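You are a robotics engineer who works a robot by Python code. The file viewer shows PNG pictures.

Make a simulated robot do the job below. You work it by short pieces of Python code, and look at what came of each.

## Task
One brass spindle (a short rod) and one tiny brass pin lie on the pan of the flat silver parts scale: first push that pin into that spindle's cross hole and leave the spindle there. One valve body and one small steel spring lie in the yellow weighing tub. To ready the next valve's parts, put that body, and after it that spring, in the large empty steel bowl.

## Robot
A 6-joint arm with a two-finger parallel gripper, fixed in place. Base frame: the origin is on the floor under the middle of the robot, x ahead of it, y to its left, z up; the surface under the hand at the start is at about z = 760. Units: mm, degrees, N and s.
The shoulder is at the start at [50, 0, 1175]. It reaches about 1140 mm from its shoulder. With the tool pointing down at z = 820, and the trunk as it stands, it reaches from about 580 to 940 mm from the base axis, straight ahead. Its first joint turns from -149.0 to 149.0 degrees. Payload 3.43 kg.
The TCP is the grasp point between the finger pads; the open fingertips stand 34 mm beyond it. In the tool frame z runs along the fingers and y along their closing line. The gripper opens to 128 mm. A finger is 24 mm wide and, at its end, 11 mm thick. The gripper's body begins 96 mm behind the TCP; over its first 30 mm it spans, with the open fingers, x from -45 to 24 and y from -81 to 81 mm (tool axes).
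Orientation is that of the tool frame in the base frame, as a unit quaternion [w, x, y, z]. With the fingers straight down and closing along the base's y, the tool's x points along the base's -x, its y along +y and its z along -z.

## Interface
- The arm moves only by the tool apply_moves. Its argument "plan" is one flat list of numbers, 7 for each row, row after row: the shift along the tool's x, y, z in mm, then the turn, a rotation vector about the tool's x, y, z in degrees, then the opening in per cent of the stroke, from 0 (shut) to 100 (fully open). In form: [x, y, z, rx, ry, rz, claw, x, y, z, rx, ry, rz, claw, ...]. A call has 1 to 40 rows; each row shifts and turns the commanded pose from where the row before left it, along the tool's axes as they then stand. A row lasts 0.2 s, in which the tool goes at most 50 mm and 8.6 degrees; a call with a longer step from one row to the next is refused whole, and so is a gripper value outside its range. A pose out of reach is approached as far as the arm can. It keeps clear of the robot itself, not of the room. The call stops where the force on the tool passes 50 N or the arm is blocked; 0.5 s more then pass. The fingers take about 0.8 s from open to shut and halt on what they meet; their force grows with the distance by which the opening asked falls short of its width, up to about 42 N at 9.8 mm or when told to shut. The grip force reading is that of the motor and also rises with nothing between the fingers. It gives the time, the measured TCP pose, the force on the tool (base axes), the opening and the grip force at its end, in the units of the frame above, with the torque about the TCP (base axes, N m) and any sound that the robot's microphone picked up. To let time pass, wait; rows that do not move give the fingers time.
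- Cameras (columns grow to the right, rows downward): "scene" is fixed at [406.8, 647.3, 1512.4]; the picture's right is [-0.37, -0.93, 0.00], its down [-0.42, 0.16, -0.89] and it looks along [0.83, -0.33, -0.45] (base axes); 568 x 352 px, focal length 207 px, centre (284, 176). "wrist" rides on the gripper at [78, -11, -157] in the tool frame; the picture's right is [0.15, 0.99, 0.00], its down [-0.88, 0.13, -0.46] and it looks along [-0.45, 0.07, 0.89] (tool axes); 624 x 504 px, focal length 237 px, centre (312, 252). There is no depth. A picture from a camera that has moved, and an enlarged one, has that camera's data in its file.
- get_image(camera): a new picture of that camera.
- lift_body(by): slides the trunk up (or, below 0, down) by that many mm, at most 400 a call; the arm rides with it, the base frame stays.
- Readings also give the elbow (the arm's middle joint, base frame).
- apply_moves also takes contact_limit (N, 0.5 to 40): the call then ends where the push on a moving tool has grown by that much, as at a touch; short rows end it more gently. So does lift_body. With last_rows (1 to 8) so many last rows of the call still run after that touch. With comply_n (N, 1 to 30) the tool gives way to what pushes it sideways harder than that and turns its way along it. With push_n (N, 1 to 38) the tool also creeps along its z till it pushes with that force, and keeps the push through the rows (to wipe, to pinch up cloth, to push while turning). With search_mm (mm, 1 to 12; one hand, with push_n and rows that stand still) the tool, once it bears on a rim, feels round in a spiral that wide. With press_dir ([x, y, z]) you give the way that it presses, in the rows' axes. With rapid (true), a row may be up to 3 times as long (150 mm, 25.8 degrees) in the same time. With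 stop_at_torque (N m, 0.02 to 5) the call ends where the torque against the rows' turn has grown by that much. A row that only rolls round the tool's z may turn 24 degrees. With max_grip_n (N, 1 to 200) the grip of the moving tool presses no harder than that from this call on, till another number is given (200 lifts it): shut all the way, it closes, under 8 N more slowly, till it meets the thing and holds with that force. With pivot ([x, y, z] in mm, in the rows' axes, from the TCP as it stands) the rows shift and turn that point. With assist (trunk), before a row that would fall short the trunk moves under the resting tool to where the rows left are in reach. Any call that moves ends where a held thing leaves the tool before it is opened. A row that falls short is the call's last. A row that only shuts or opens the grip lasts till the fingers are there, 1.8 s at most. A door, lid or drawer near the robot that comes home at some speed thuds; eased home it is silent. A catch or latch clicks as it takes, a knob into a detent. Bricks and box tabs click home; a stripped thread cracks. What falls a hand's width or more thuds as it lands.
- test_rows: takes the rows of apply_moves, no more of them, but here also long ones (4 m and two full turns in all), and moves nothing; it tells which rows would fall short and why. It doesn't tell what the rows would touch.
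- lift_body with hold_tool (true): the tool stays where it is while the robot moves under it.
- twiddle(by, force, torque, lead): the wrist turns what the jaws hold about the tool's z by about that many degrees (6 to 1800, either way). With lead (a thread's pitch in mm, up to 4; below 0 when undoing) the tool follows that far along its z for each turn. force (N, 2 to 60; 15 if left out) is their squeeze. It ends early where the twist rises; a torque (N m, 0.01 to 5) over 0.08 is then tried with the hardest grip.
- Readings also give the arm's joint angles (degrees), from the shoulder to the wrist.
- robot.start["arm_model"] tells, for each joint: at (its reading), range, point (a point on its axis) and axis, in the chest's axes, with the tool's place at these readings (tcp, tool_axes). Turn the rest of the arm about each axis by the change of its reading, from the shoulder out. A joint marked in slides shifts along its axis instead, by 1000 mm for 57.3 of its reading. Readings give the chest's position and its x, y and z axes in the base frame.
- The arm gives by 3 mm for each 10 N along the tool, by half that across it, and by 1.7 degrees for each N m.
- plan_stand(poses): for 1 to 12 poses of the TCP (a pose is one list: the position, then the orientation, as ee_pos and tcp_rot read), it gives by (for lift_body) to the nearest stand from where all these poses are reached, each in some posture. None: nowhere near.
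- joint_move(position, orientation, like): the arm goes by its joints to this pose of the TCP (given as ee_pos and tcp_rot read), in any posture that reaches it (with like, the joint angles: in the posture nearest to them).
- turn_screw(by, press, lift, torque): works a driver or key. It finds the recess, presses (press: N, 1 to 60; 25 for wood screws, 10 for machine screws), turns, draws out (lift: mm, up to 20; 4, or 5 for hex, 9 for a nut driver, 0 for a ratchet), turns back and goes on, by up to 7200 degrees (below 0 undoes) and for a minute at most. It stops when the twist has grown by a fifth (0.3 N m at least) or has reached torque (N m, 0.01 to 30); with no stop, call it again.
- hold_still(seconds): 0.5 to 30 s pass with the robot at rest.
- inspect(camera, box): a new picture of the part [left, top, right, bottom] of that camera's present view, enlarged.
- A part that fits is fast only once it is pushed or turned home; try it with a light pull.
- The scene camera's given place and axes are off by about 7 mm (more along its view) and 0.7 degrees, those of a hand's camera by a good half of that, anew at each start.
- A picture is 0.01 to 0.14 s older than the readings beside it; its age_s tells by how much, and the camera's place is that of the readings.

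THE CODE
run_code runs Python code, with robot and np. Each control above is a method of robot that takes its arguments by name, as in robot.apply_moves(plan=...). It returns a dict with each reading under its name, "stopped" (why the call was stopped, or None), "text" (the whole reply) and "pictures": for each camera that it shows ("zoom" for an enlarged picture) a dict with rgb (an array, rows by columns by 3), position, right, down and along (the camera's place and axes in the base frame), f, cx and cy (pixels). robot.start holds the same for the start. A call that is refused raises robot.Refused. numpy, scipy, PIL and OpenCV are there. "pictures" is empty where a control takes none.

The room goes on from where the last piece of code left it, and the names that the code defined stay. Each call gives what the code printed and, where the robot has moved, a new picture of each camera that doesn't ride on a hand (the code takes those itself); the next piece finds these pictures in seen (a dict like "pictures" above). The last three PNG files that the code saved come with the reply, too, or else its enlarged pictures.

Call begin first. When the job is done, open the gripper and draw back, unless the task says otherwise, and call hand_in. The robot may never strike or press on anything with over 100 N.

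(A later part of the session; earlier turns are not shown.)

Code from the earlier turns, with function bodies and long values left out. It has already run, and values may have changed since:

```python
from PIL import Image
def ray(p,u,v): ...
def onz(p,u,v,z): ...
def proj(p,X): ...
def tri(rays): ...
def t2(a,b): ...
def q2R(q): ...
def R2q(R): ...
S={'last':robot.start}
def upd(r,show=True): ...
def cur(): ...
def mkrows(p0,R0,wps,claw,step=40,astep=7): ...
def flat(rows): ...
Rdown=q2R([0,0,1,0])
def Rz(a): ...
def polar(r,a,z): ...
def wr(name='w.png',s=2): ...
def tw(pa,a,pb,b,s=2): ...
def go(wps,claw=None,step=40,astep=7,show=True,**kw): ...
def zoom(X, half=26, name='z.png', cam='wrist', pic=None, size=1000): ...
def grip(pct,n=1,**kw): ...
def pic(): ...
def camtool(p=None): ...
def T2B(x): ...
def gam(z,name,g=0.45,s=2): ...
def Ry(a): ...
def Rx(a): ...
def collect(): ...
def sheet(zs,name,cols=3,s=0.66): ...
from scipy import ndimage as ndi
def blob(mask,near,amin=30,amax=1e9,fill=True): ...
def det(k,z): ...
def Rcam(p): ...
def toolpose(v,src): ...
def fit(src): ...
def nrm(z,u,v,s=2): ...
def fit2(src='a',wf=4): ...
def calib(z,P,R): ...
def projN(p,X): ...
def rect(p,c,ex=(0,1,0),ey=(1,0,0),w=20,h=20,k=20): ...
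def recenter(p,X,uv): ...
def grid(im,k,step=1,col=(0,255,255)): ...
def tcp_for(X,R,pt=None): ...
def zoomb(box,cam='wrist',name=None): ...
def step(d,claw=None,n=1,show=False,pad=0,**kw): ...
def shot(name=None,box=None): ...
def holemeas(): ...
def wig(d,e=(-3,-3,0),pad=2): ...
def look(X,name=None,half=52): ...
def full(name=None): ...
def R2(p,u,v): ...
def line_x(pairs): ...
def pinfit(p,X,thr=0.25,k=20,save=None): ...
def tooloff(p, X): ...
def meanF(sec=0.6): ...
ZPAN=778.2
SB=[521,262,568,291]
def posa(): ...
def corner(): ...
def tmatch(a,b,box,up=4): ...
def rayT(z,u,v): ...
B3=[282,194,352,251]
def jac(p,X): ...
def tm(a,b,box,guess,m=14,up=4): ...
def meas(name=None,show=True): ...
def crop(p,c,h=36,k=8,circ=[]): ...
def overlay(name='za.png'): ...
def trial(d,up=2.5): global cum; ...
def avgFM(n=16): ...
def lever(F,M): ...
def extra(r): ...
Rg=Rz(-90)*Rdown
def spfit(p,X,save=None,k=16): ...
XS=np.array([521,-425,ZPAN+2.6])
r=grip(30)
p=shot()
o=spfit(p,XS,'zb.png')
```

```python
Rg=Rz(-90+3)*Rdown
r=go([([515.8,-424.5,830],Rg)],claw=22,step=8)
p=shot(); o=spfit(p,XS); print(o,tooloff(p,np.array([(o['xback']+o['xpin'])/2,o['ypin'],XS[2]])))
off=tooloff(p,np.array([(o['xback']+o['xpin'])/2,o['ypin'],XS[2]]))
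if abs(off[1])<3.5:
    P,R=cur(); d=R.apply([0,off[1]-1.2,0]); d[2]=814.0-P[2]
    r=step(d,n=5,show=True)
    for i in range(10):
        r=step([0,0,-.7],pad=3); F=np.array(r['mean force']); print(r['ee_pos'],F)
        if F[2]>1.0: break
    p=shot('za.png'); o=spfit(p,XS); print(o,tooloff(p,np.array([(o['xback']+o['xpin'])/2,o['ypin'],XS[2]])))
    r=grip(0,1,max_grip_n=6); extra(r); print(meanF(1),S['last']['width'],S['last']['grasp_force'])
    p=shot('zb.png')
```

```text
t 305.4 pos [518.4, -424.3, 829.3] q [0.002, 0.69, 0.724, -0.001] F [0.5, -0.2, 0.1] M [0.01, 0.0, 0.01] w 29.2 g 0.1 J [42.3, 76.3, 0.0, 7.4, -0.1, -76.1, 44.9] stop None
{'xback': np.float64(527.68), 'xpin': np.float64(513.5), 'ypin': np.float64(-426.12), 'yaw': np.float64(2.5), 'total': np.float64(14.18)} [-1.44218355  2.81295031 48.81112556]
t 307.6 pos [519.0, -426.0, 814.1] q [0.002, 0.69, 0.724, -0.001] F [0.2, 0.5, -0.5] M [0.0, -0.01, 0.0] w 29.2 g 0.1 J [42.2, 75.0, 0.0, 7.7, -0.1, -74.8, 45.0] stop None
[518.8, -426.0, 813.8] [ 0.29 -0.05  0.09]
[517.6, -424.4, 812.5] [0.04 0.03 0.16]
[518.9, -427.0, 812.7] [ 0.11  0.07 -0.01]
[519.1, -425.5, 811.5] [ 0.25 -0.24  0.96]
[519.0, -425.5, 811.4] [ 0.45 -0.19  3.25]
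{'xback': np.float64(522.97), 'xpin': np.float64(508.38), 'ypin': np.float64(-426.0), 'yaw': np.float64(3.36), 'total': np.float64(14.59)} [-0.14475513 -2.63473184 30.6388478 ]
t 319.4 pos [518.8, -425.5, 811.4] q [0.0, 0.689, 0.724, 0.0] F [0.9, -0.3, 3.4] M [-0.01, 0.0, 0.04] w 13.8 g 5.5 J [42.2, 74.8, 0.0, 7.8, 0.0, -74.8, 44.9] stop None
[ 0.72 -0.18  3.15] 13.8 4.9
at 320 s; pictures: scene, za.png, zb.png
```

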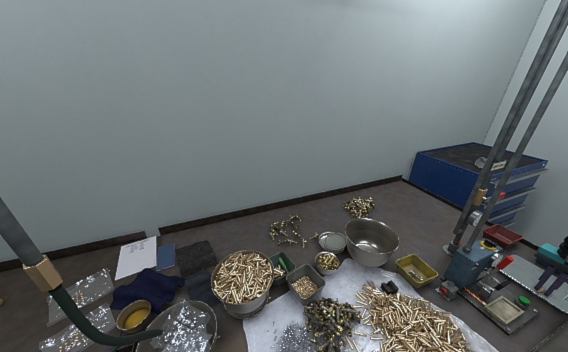

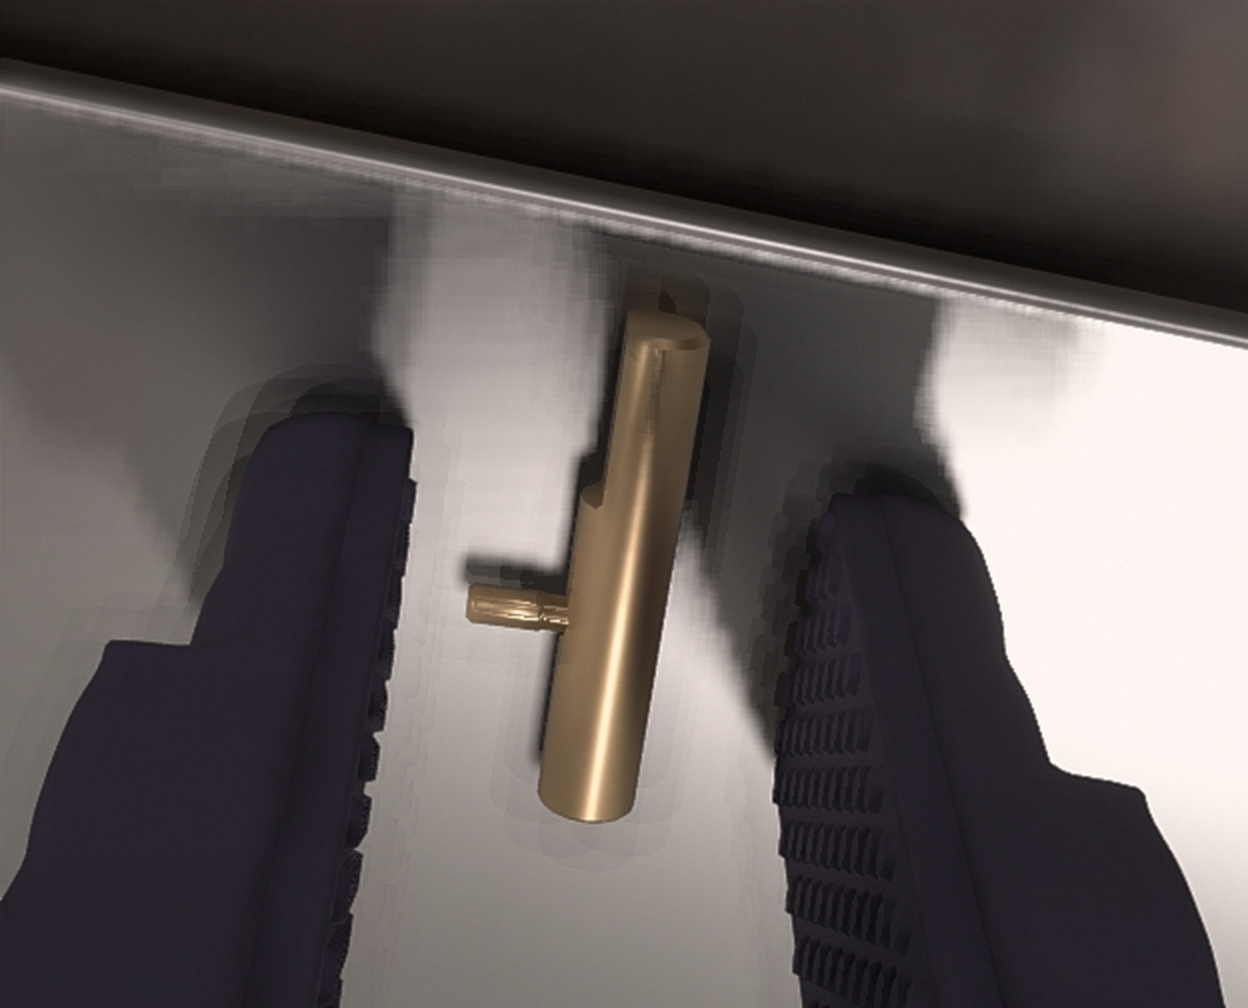

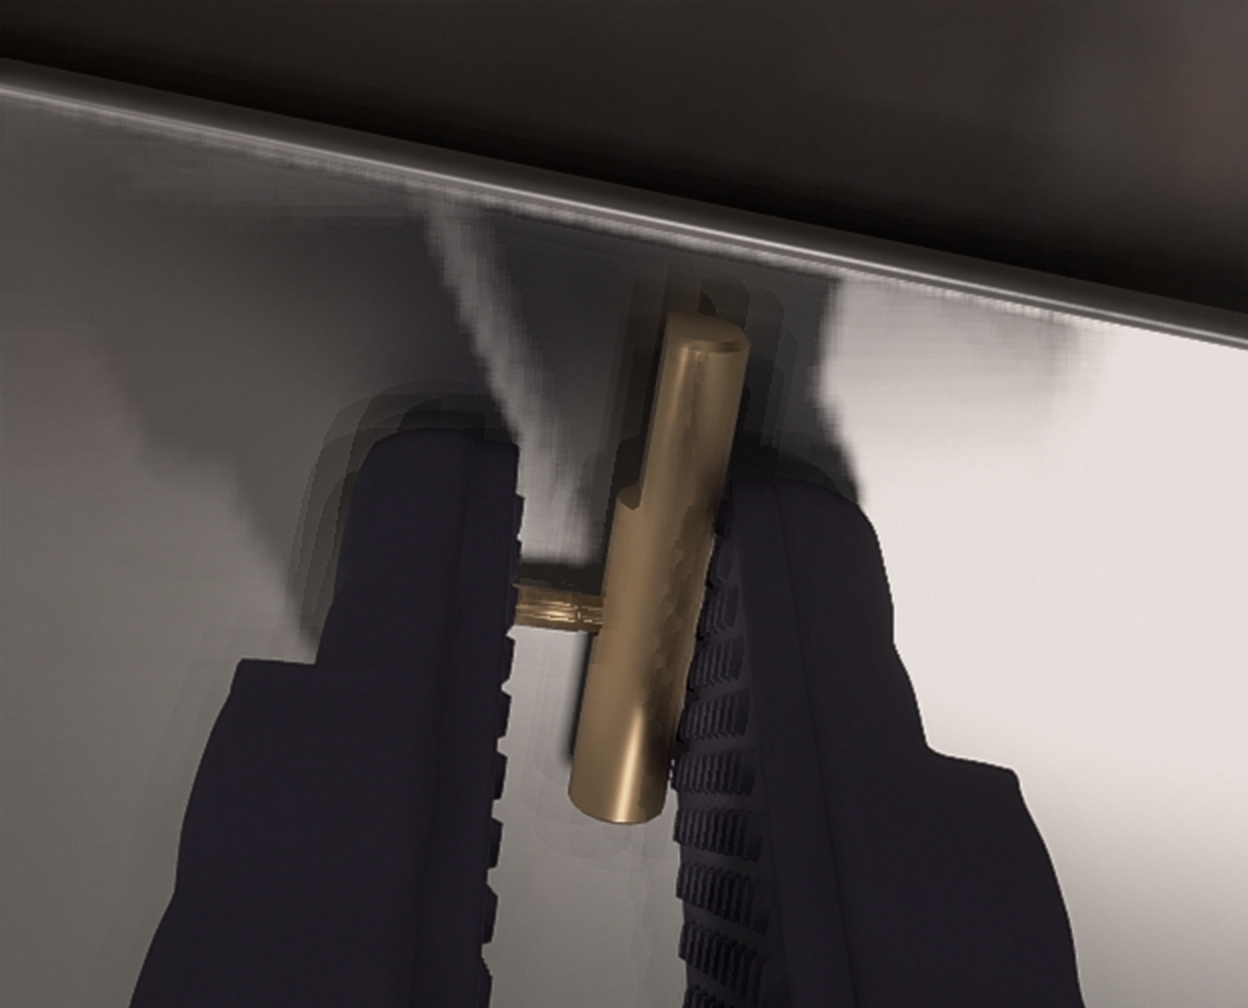

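```python
B4=[282,205,352,262]
shots=[shot(None,B4)]
for fN in (10,15,21):
    r=grip(0,2,max_grip_n=fN); extra(r); F=meanF(1); extra(S['last']); print(fN,F,S['last']['width'],S['last']['grasp_force'])
    shots.append(shot(None,B4))
    if S['last']['width']<9.5: break
sheet(shots,'za.png',cols=2,s=1)
```

```text
t 323.1 pos [518.8, -425.5, 811.4] q [0.0, 0.689, 0.724, 0.0] F [-0.4, -0.1, 3.3] M [-0.01, 0.0, -0.01] w 14.0 g 7.4 J [42.2, 74.8, 0.0, 7.8, 0.0, -74.8, 44.9] stop None
10 [0.17 0.01 3.06] 14.0 8.4
t 324.8 pos [518.6, -425.5, 811.4] q [0.0, 0.689, 0.724, 0.0] F [-0.3, -0.7, 2.1] M [0.0, 0.05, 0.01] w 13.3 g 15.8 J [42.2, 74.8, 0.0, 7.8, 0.0, -74.8, 44.9] stop None
15 [0.07 0.17 3.64] 13.2 16.0
t 326.5 pos [519.4, -425.9, 812.5] q [0.0, 0.689, 0.724, 0.0] F [0.8, -0.2, 3.2] M [0.04, 0.01, -0.01] w 13.3 g 20.2 J [42.3, 74.8, 0.0, 7.8, 0.0, -74.8, 44.9] stop None
21 [0.06 0.05 3.04] 13.3 19.7
at 328 s; pictures: scene, za.png
```

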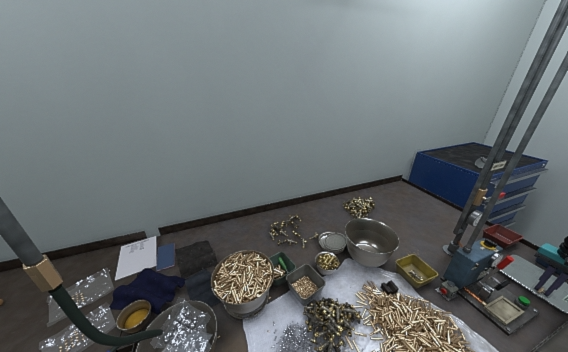

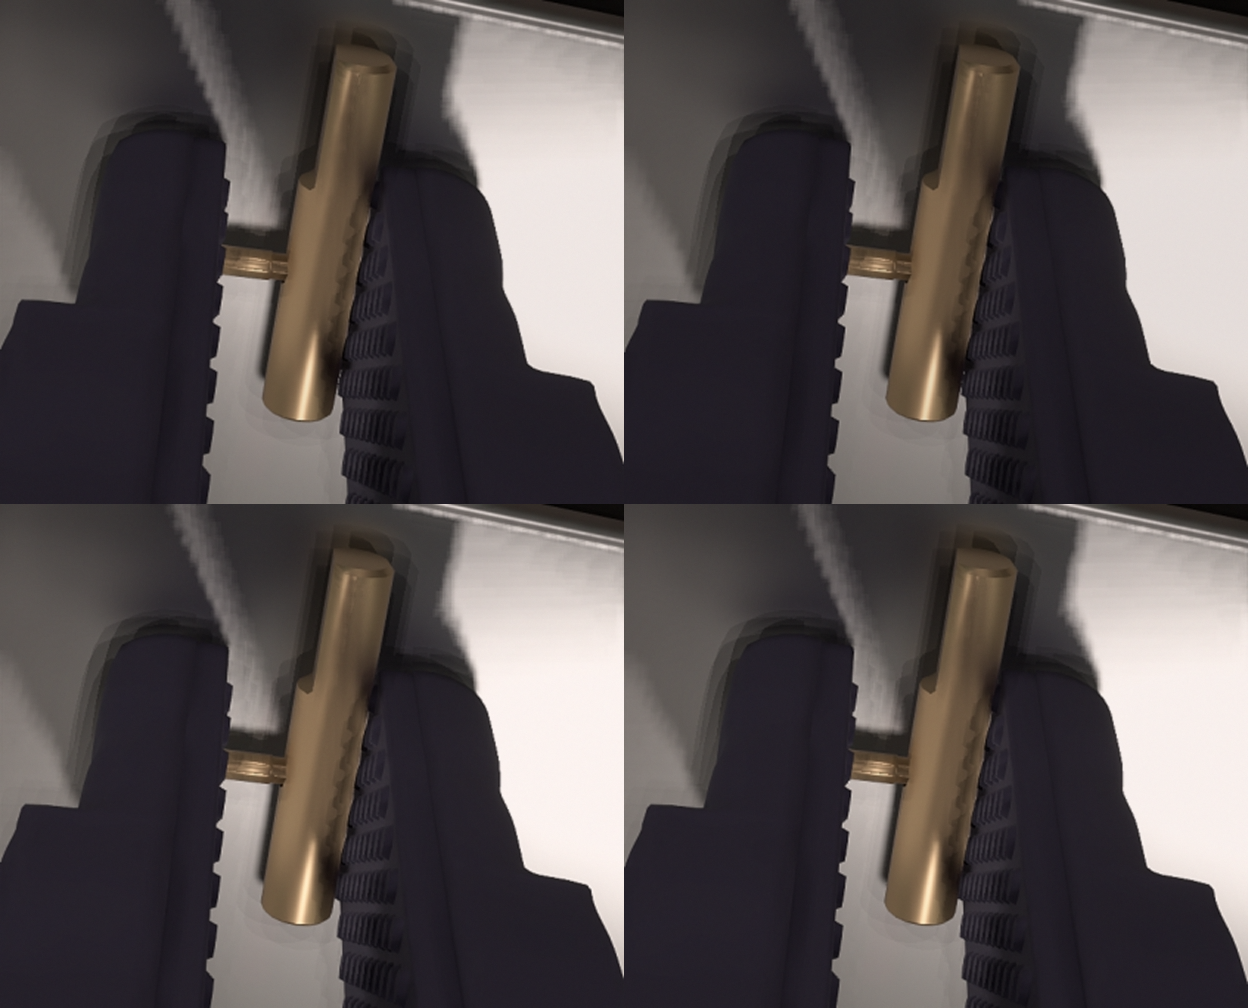

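```python
shots=[shot(None,B4)]
for fN in (29,36,200):
    r=grip(0,2,max_grip_n=fN); extra(r); F=meanF(1.5); extra(S['last']); print(fN,F,S['last']['width'],S['last']['grasp_force'])
    shots.append(shot(None,B4))
    if S['last']['width']<9.5: break
sheet(shots,'za.png',cols=2,s=1)
Image.fromarray(np.hstack([crop(s_,(268,262),h=50,k=6) for s_ in (shots[0],shots[-1])])).save('zb.png')
```

```text
t 330.7 pos [519.7, -426.0, 812.5] q [0.0, 0.688, 0.725, 0.0] F [1.3, -0.4, 2.3] M [0.02, -0.03, -0.01] w 10.3 g 22.3 J [42.2, 74.8, 0.0, 7.8, 0.0, -74.8, 44.9] stop None
29 [ 0.17 -0.05  3.28] 10.3 22.2
t 332.9 pos [519.5, -426.0, 812.5] q [0.0, 0.688, 0.725, 0.0] F [0.0, -0.5, 3.1] M [0.01, 0.06, -0.06] w 9.6 g 41.9 J [42.3, 74.8, 0.0, 7.8, 0.0, -74.8, 44.9] stop None
36 [-0.11 -0.17  3.36] 9.6 42.0
t 335.1 pos [519.5, -426.0, 812.5] q [0.0, 0.688, 0.725, 0.0] F [0.4, -0.5, 2.8] M [0.02, 0.0, 0.0] w 9.6 g 42.5 J [42.3, 74.8, 0.0, 7.8, 0.0, -74.8, 44.9] stop None
200 [ 0.55 -0.16  3.03] 9.6 41.7
at 337 s; pictures: scene, za.png, zb.png
```

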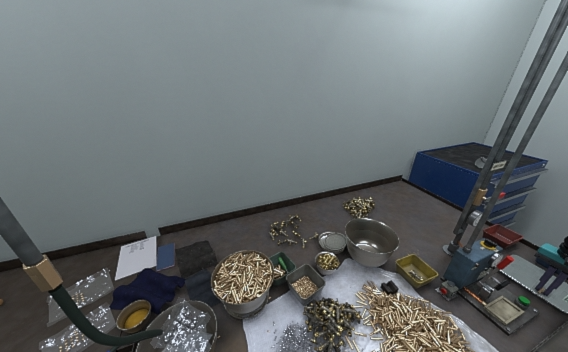

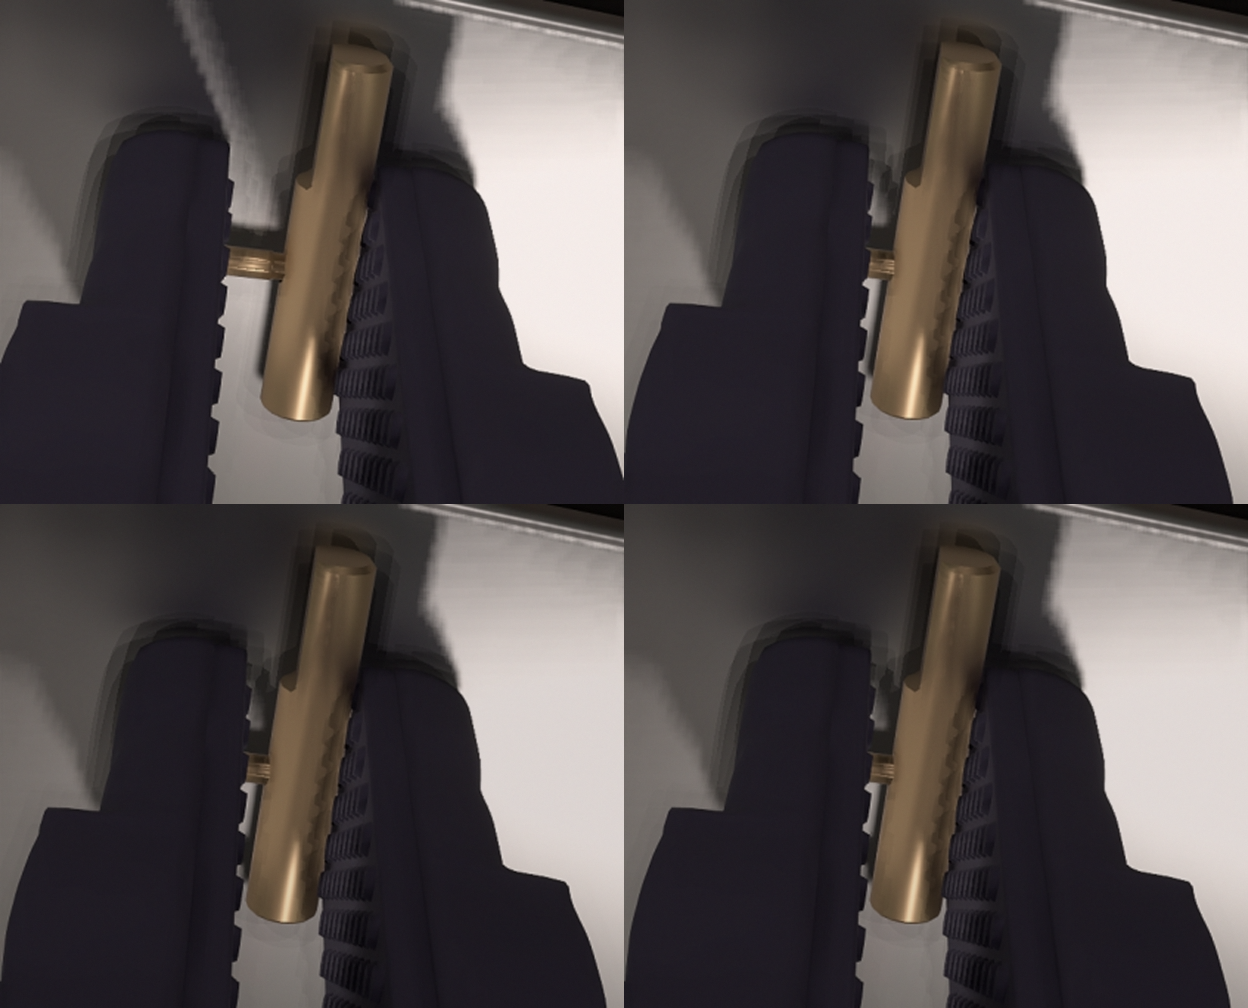

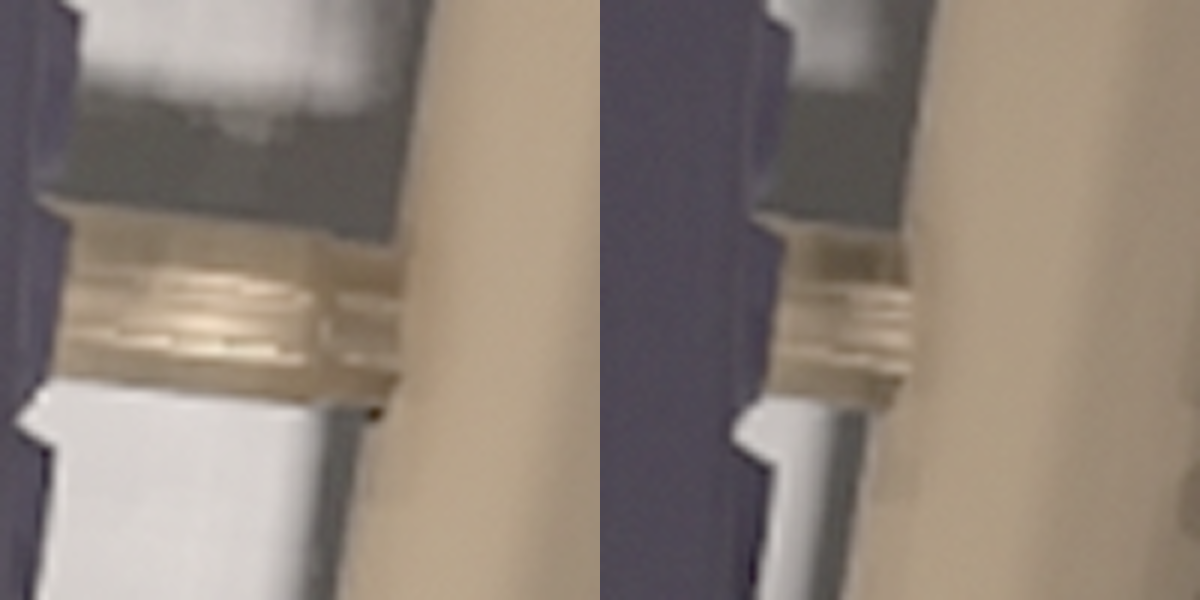

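```python
r=grip(0,2,max_grip_n=6); extra(r); print(meanF(1),S['last']['width'],S['last']['grasp_force'])
r=grip(12,2); extra(r); r=grip(22,2); extra(r)
shots=[]
for i in range(4):
    meanF(3); p=shot(); shots.append(p); print(S['last']['time'],spfit(p,XS,'zb.png'))
sheet(shots,'za.png',cols=2,s=1)
```

```text
t 339.3 pos [519.7, -426.0, 812.5] q [0.0, 0.688, 0.725, 0.0] F [0.9, -0.4, 3.5] M [0.02, -0.01, -0.01] w 10.2 g 7.4 J [42.2, 74.8, 0.0, 7.8, 0.0, -74.8, 44.9] stop None
[1.18 0.15 3.24] 10.3 7.4
t 342.0 pos [519.5, -425.7, 812.5] q [0.0, 0.69, 0.724, 0.0] F [0.6, -0.3, 3.7] M [-0.01, -0.01, 0.0] w 18.1 g 0.1 J [42.2, 74.8, 0.0, 7.8, 0.0, -74.8, 44.9] stop None
t 343.0 pos [519.7, -425.9, 812.5] q [0.0, 0.69, 0.724, 0.0] F [-2.3, 0.5, 3.2] M [0.01, 0.04, 0.0] w 28.0 g 0.0 J [42.2, 74.8, 0.0, 7.8, 0.0, -74.9, 44.9] stop None
346.0 {'xback': np.float64(520.3), 'xpin': np.float64(510.62), 'ypin': np.float64(-427.66), 'yaw': np.float64(-0.14), 'total': np.float64(9.68)}
349.0 {'xback': np.float64(520.3), 'xpin': np.float64(510.62), 'ypin': np.float64(-427.66), 'yaw': np.float64(-0.11), 'total': np.float64(9.68)}
352.0 {'xback': np.float64(520.3), 'xpin': np.float64(510.62), 'ypin': np.float64(-427.66), 'yaw': np.float64(-0.14), 'total': np.float64(9.67)}
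355.0 {'xback': np.float64(520.3), 'xpin': np.float64(510.62), 'ypin': np.float64(-427.72), 'yaw': np.float64(-0.19), 'total': np.float64(9.67)}
at 355 s; pictures: scene, zb.png, za.png
```

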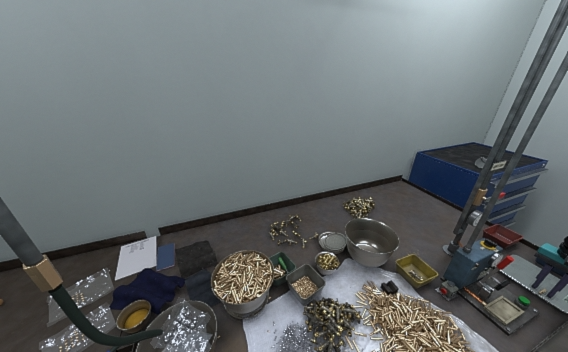

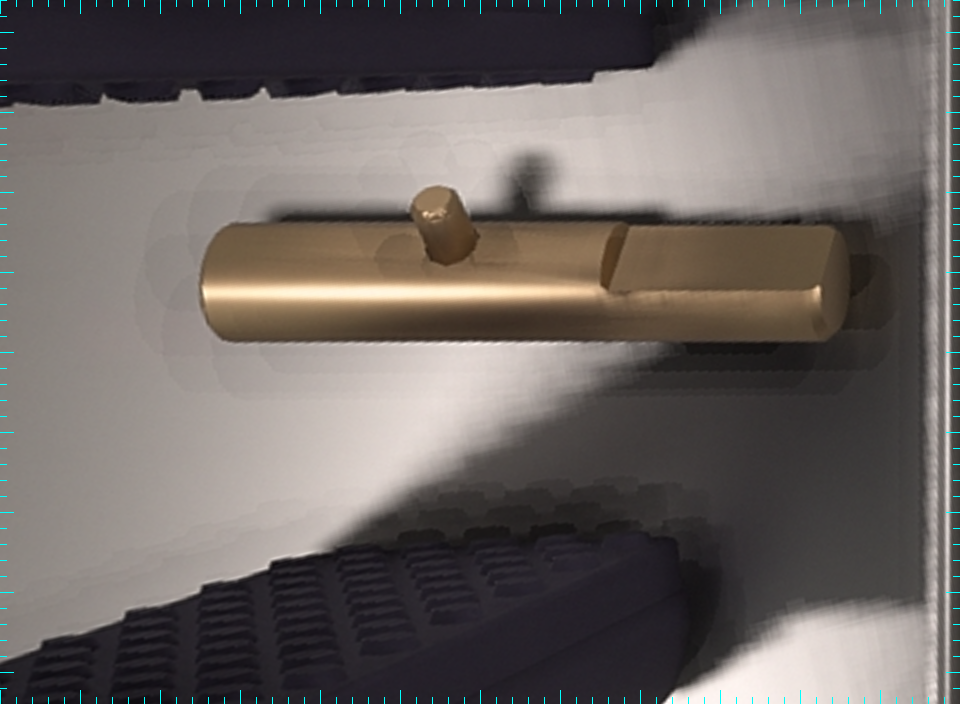

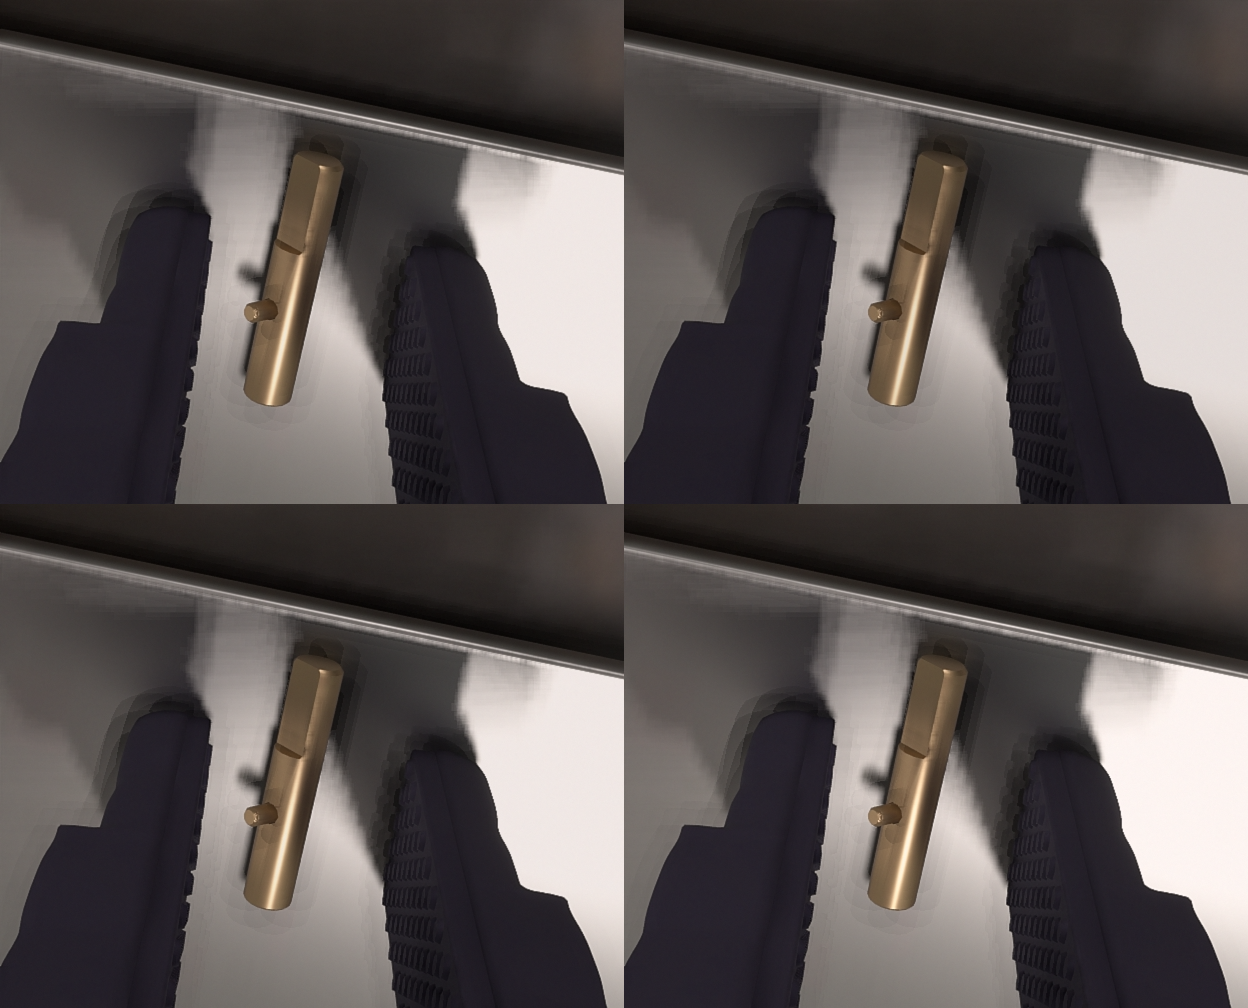

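```python
pA=shots[-1]
r=step([0,0,8],n=8); r=step([0,0,40],n=4)
Rp=Ry(-25)*Rdown
AX=np.array([516.7,-425.5,ZPAN+3.6]); u=np.array([-.7071,0,.7071]); GP=np.array([3,0,34.0])
r=go([([520,-435,865],Rz(-45)*Rdown),([510,-430,860],Rdown),(tcp_for(AX+4.3*u,Rp,GP)-Rp.apply([0,0,14]),Rp)],claw=14,step=12,astep=5)
pB=look(AX,'za.png',half=35)
print(projN(pB,AX+7.1*u)*2,projN(pA,AX+7.1*u))
zoomb([521,275,568,304],cam='scene',name='zc.png');
```

```text
t 363.4 pos [495.3, -426.6, 829.7] q [0.216, -0.002, 0.976, -0.001] F [-0.3, 0.5, 0.3] M [-0.01, 0.04, 0.0] w 18.2 g 0.1 J [51.2, 72.1, 0.0, 3.1, 22.8, -57.8, -61.3] stop None
[628.43869099 501.07593568] [252.745976   314.48170197]
at 364 s; pictures: scene, za.png, zc.png
```

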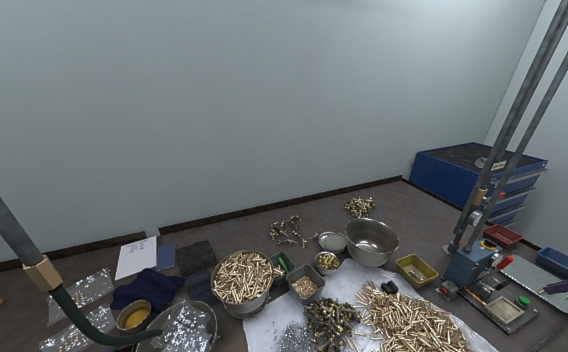

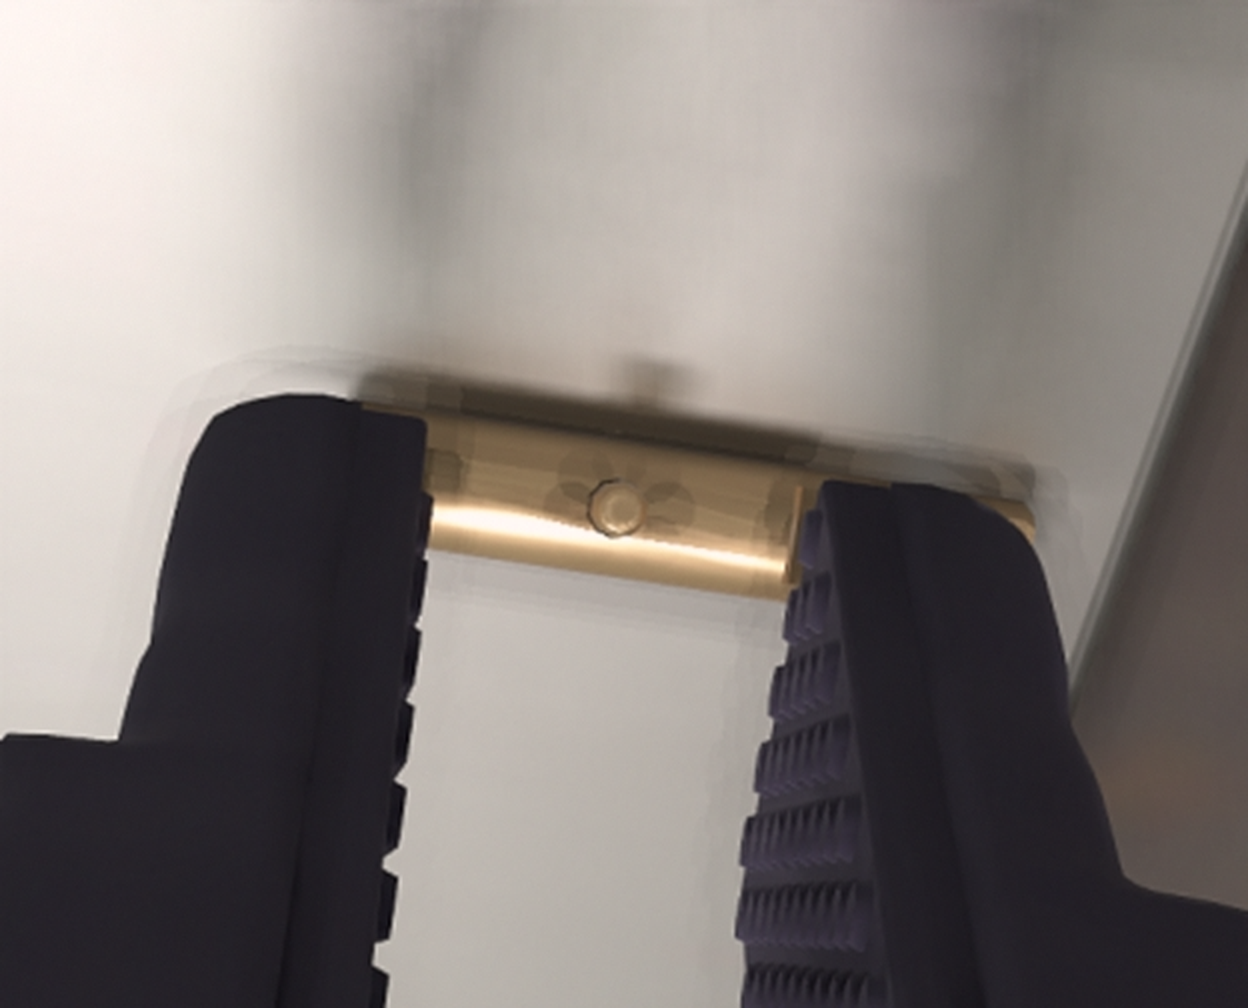

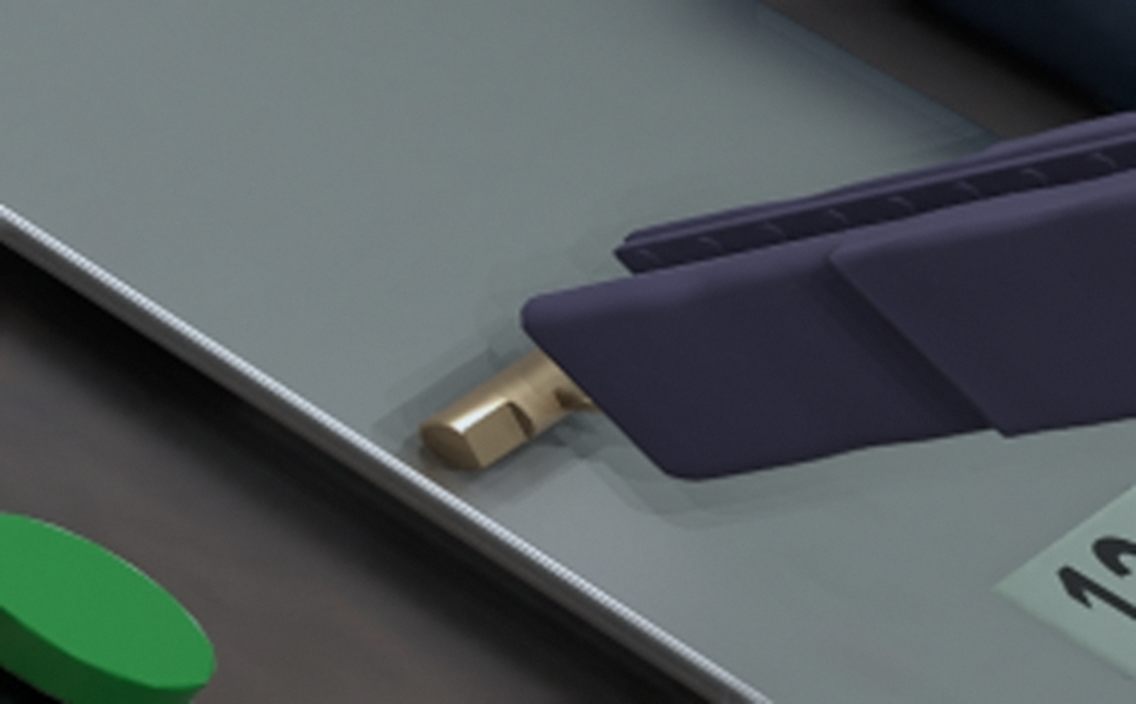

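```python
E,e=tri([ray(pB,619/2,508/2),ray(pA,253,312)]); print(E,e)
o_,d_=ray(pB,619/2,508/2); E=o_+d_*((AX+7.1*u-o_)@d_); AX=E-7.1*u; print(AX)
def gap():
    P,R=posa(); a=R.inv().apply(AX-P); return a[2]-34-3.6,a
r=go([(tcp_for(AX+4.3*u,Rp,GP)-Rp.apply([0,0,3]),Rp)],claw=9,step=3)
F0=meanF(1); gs=[]; adv=0; print(gap())
for i in range(8):
    gs.append(gap()[0]+adv); est_=np.mean(gs)-adv
    if est_<0.45: break
    step(Rp.apply([0,0,.7])); adv+=.7; F=meanF(); print(gap(),(F-F0).round(2))
    if np.linalg.norm(F-F0)>0.9: break
p=shot('za.png',B4); print(gap())
zoomb([521,275,568,304],cam='scene',name='zc.png');
```

```text
[ 511.85446947 -425.54647394  786.88019312] [0.47, 0.47]
[ 517.02590747 -425.93696265  782.08883349]
t 365.3 pos [500.9, -426.0, 820.5] q [0.218, -0.002, 0.976, 0.002] F [-0.6, -0.2, 0.3] M [-0.01, 0.01, 0.04] w 11.8 g 0.0 J [50.9, 71.3, 0.0, 3.5, 23.3, -57.3, -61.3] stop None
(np.float64(3.9228335872077635), array([ 2.60483525, -0.67352812, 41.52283359]))
(np.float64(3.9425794261938676), array([ 2.55565548, -0.67343273, 41.54257943])) [ 0.55  0.55 -0.34]
(np.float64(1.5162590179249817), array([ 2.48798181,  0.85392018, 39.11625902])) [-0.28  0.28  0.19]
(np.float64(1.4995639106313816), array([ 2.97272264,  0.09640615, 39.09956391])) [0.17 0.27 0.26]
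(np.float64(0.040313487487418254), array([ 2.86998465,  0.66918426, 37.64031349])) [ 0.23  0.15 -0.5 ]
(np.float64(0.1523671597213947), array([ 2.76879585,  0.09977095, 37.75236716])) [0.16 0.82 0.12]
(np.float64(0.1523671597213947), array([ 2.76879585,  0.09977095, 37.75236716]))
at 372 s; pictures: scene, za.png, zc.png
```

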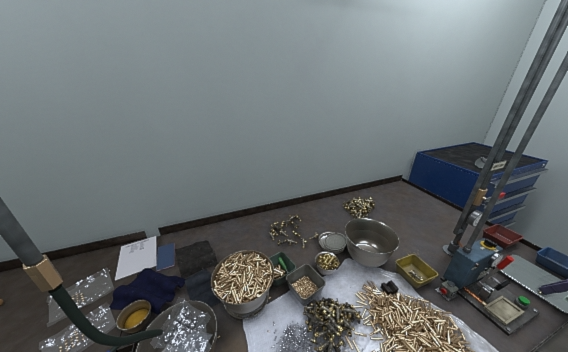

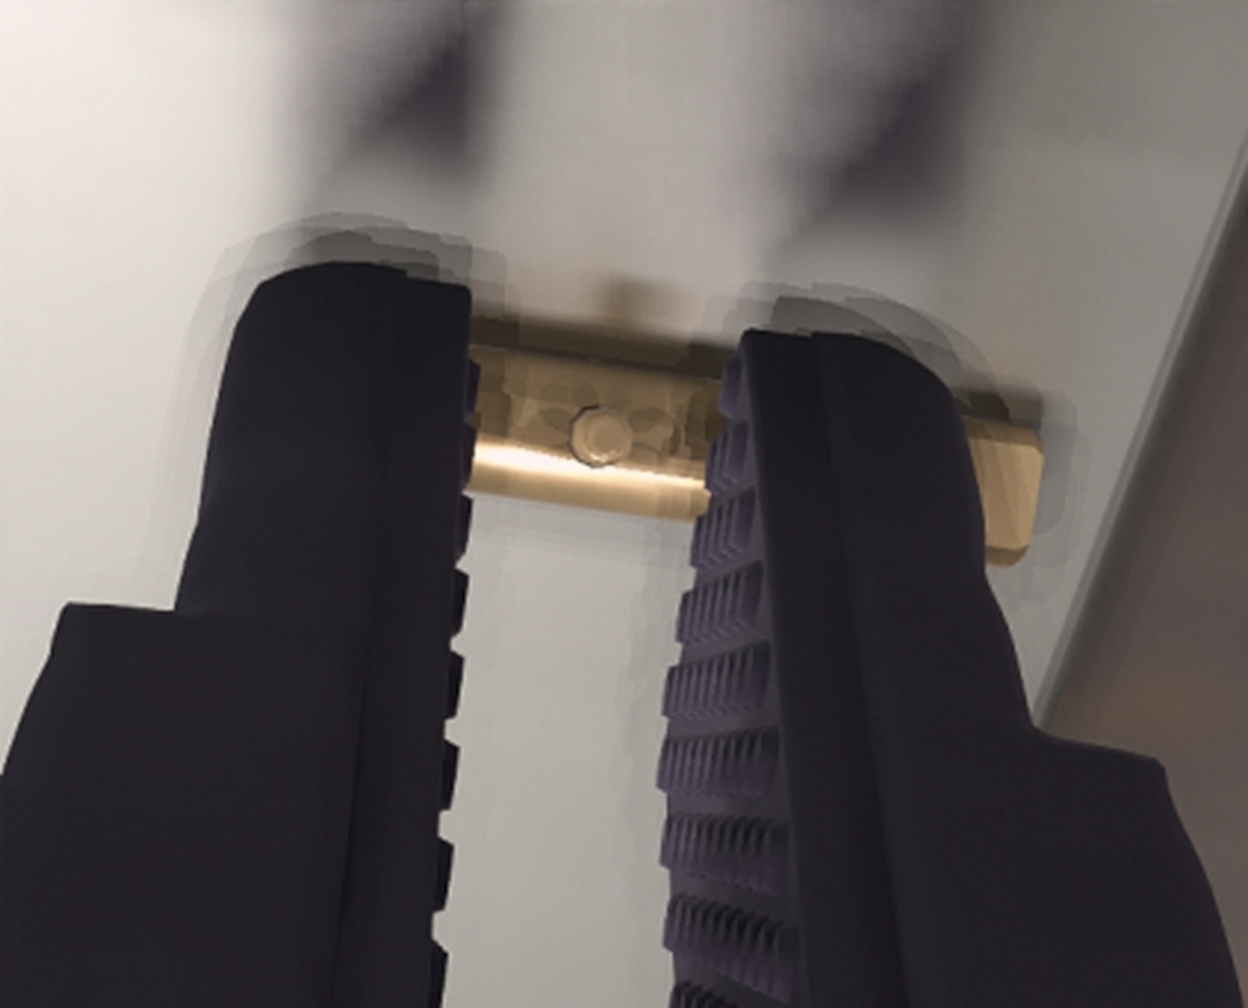

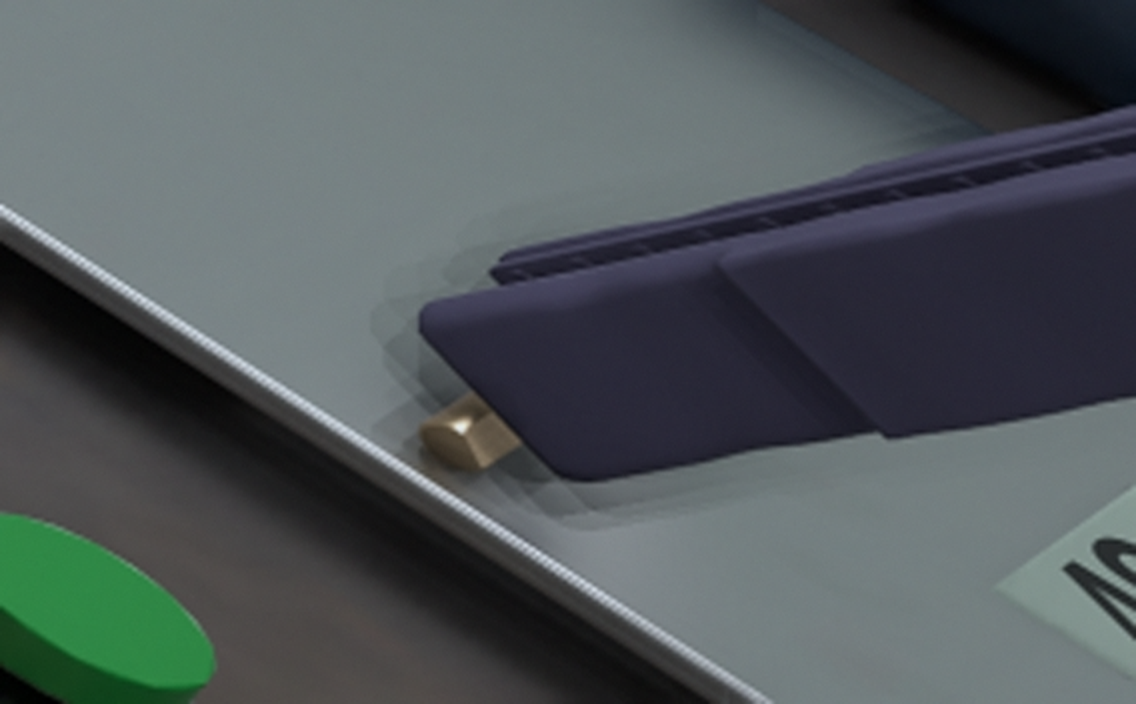

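```python
r=grip(3.8,1,max_grip_n=10); meanF(); r=grip(0.6,1); print(meanF(1),S['last']['width'],S['last']['grasp_force'])
h0=shot(None,B4)
if S['last']['width']>1.5:
    r=step(4.5*u,n=6); extra(r); print(meanF(2),S['last']['width'])
h1=shot(None,B4); print(tm(h0,h1,(480,200,535,290),np.zeros(2),22))
sheet([h0,h1],'za.png',cols=2,s=1); wr(); zoomb([521,275,568,304],cam='scene',name='zc.png');
```

```text
t 373.4 pos [504.1, -425.7, 817.0] q [0.217, 0.004, 0.976, 0.002] F [0.1, 0.1, 0.6] M [-0.03, 0.0, 0.01] w 4.2 g 0.0 J [50.7, 71.0, 0.0, 3.6, 23.2, -56.8, -60.7] stop None
t 374.6 pos [504.1, -425.3, 816.9] q [0.218, 0.004, 0.976, 0.002] F [0.0, 0.4, -0.5] M [-0.01, -0.01, -0.04] w 1.7 g 39.9 J [50.7, 71.0, 0.0, 3.6, 23.2, -56.8, -60.7] stop None
[ 0.04 -0.31 -0.01] 2.3 11.0
[-0.11 -0.01 -0.42] 2.3
(array([-0.75, -1.  ]), 0.9426496624946594)
at 379 s; pictures: scene, za.png, w.png, zc.png
```

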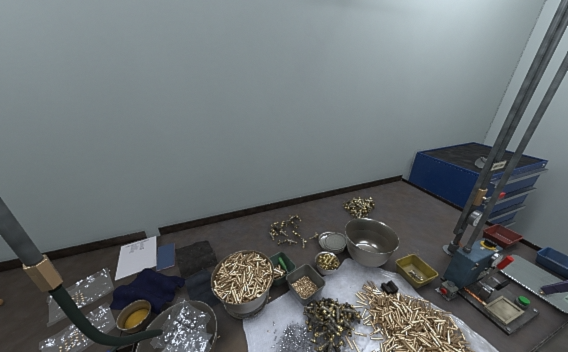

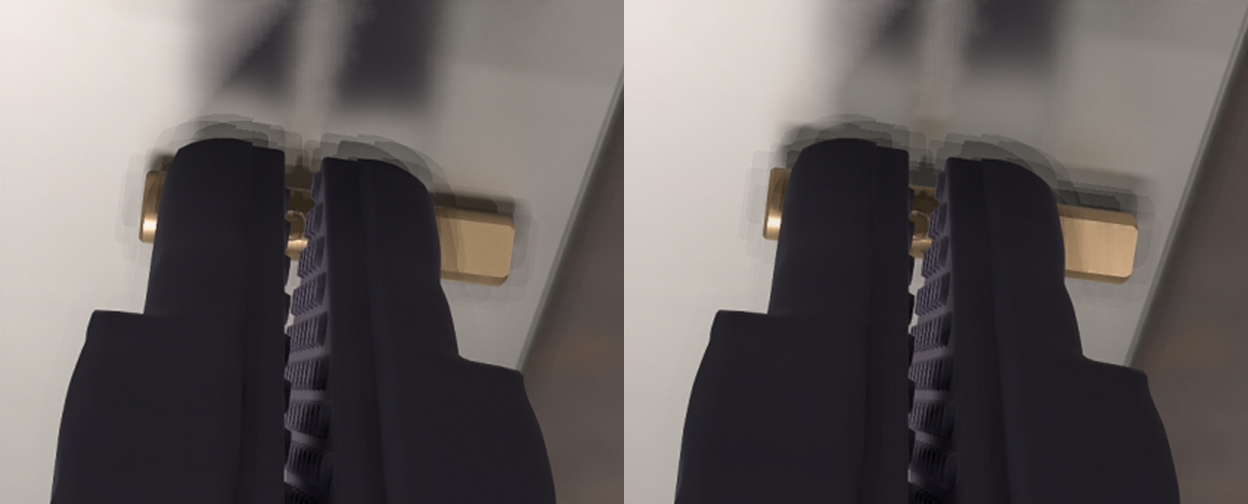

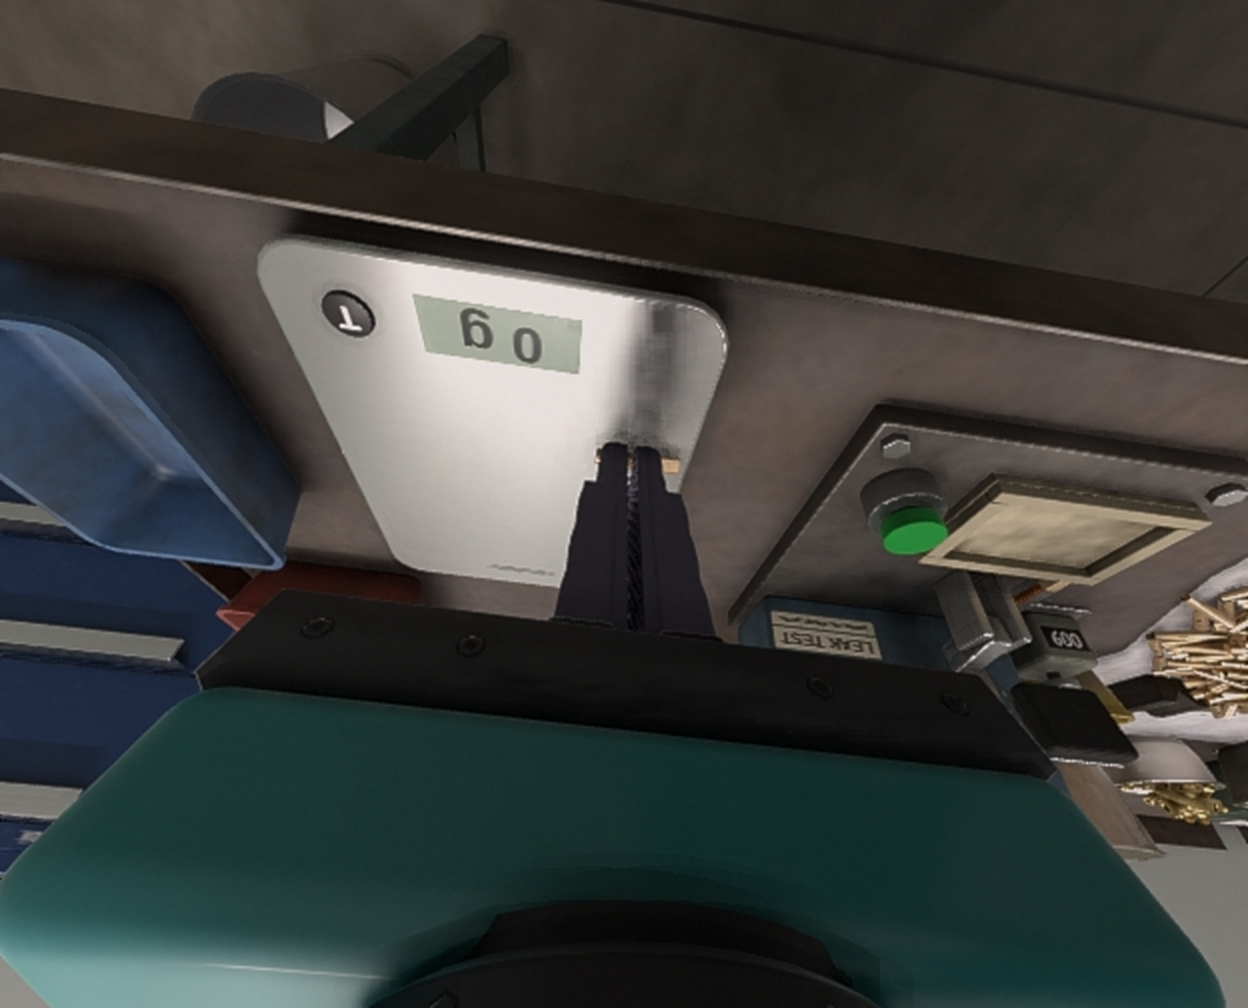

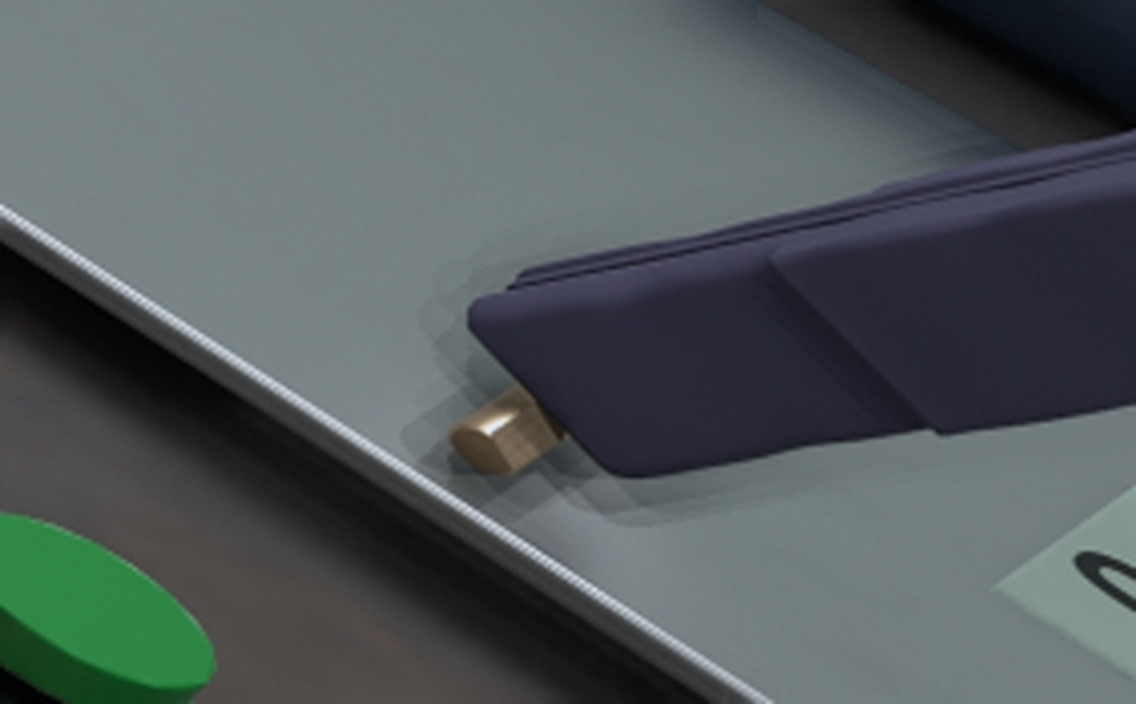

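```python
AT=np.array([2.8,0,38.0])
R20=Ry(20)*Rdown
wps=[(tcp_for([514+24*s_,-426-4*s_,ZPAN+3.6+5],Ry(-25+45*s_)*Rdown,AT),Ry(-25+45*s_)*Rdown) for s_ in np.linspace(0.05,1,16)]
r=go(wps,step=8,astep=4); extra(r)
F0=meanF(4); h2=shot(None,B4); print(tm(h0,h2,(480,200,535,290),np.zeros(2),22),S['last']['width'])
sheet([h1,h2],'za.png',cols=2,s=1); wr(); zoomb([521,270,568,299],cam='scene',name='zc.png');
```

```text
t 382.5 pos [551.1, -431.1, 821.7] q [-0.174, -0.003, 0.985, -0.001] F [0.4, -0.9, -0.4] M [0.01, 0.0, 0.0] w 2.3 g 11.4 J [36.3, 76.4, 0.0, 13.1, -12.0, -92.7, -35.5] stop None
(array([ 1.25, -8.  ]), 0.8635974526405334) 2.3
at 387 s; pictures: scene, za.png, w.png, zc.png
```

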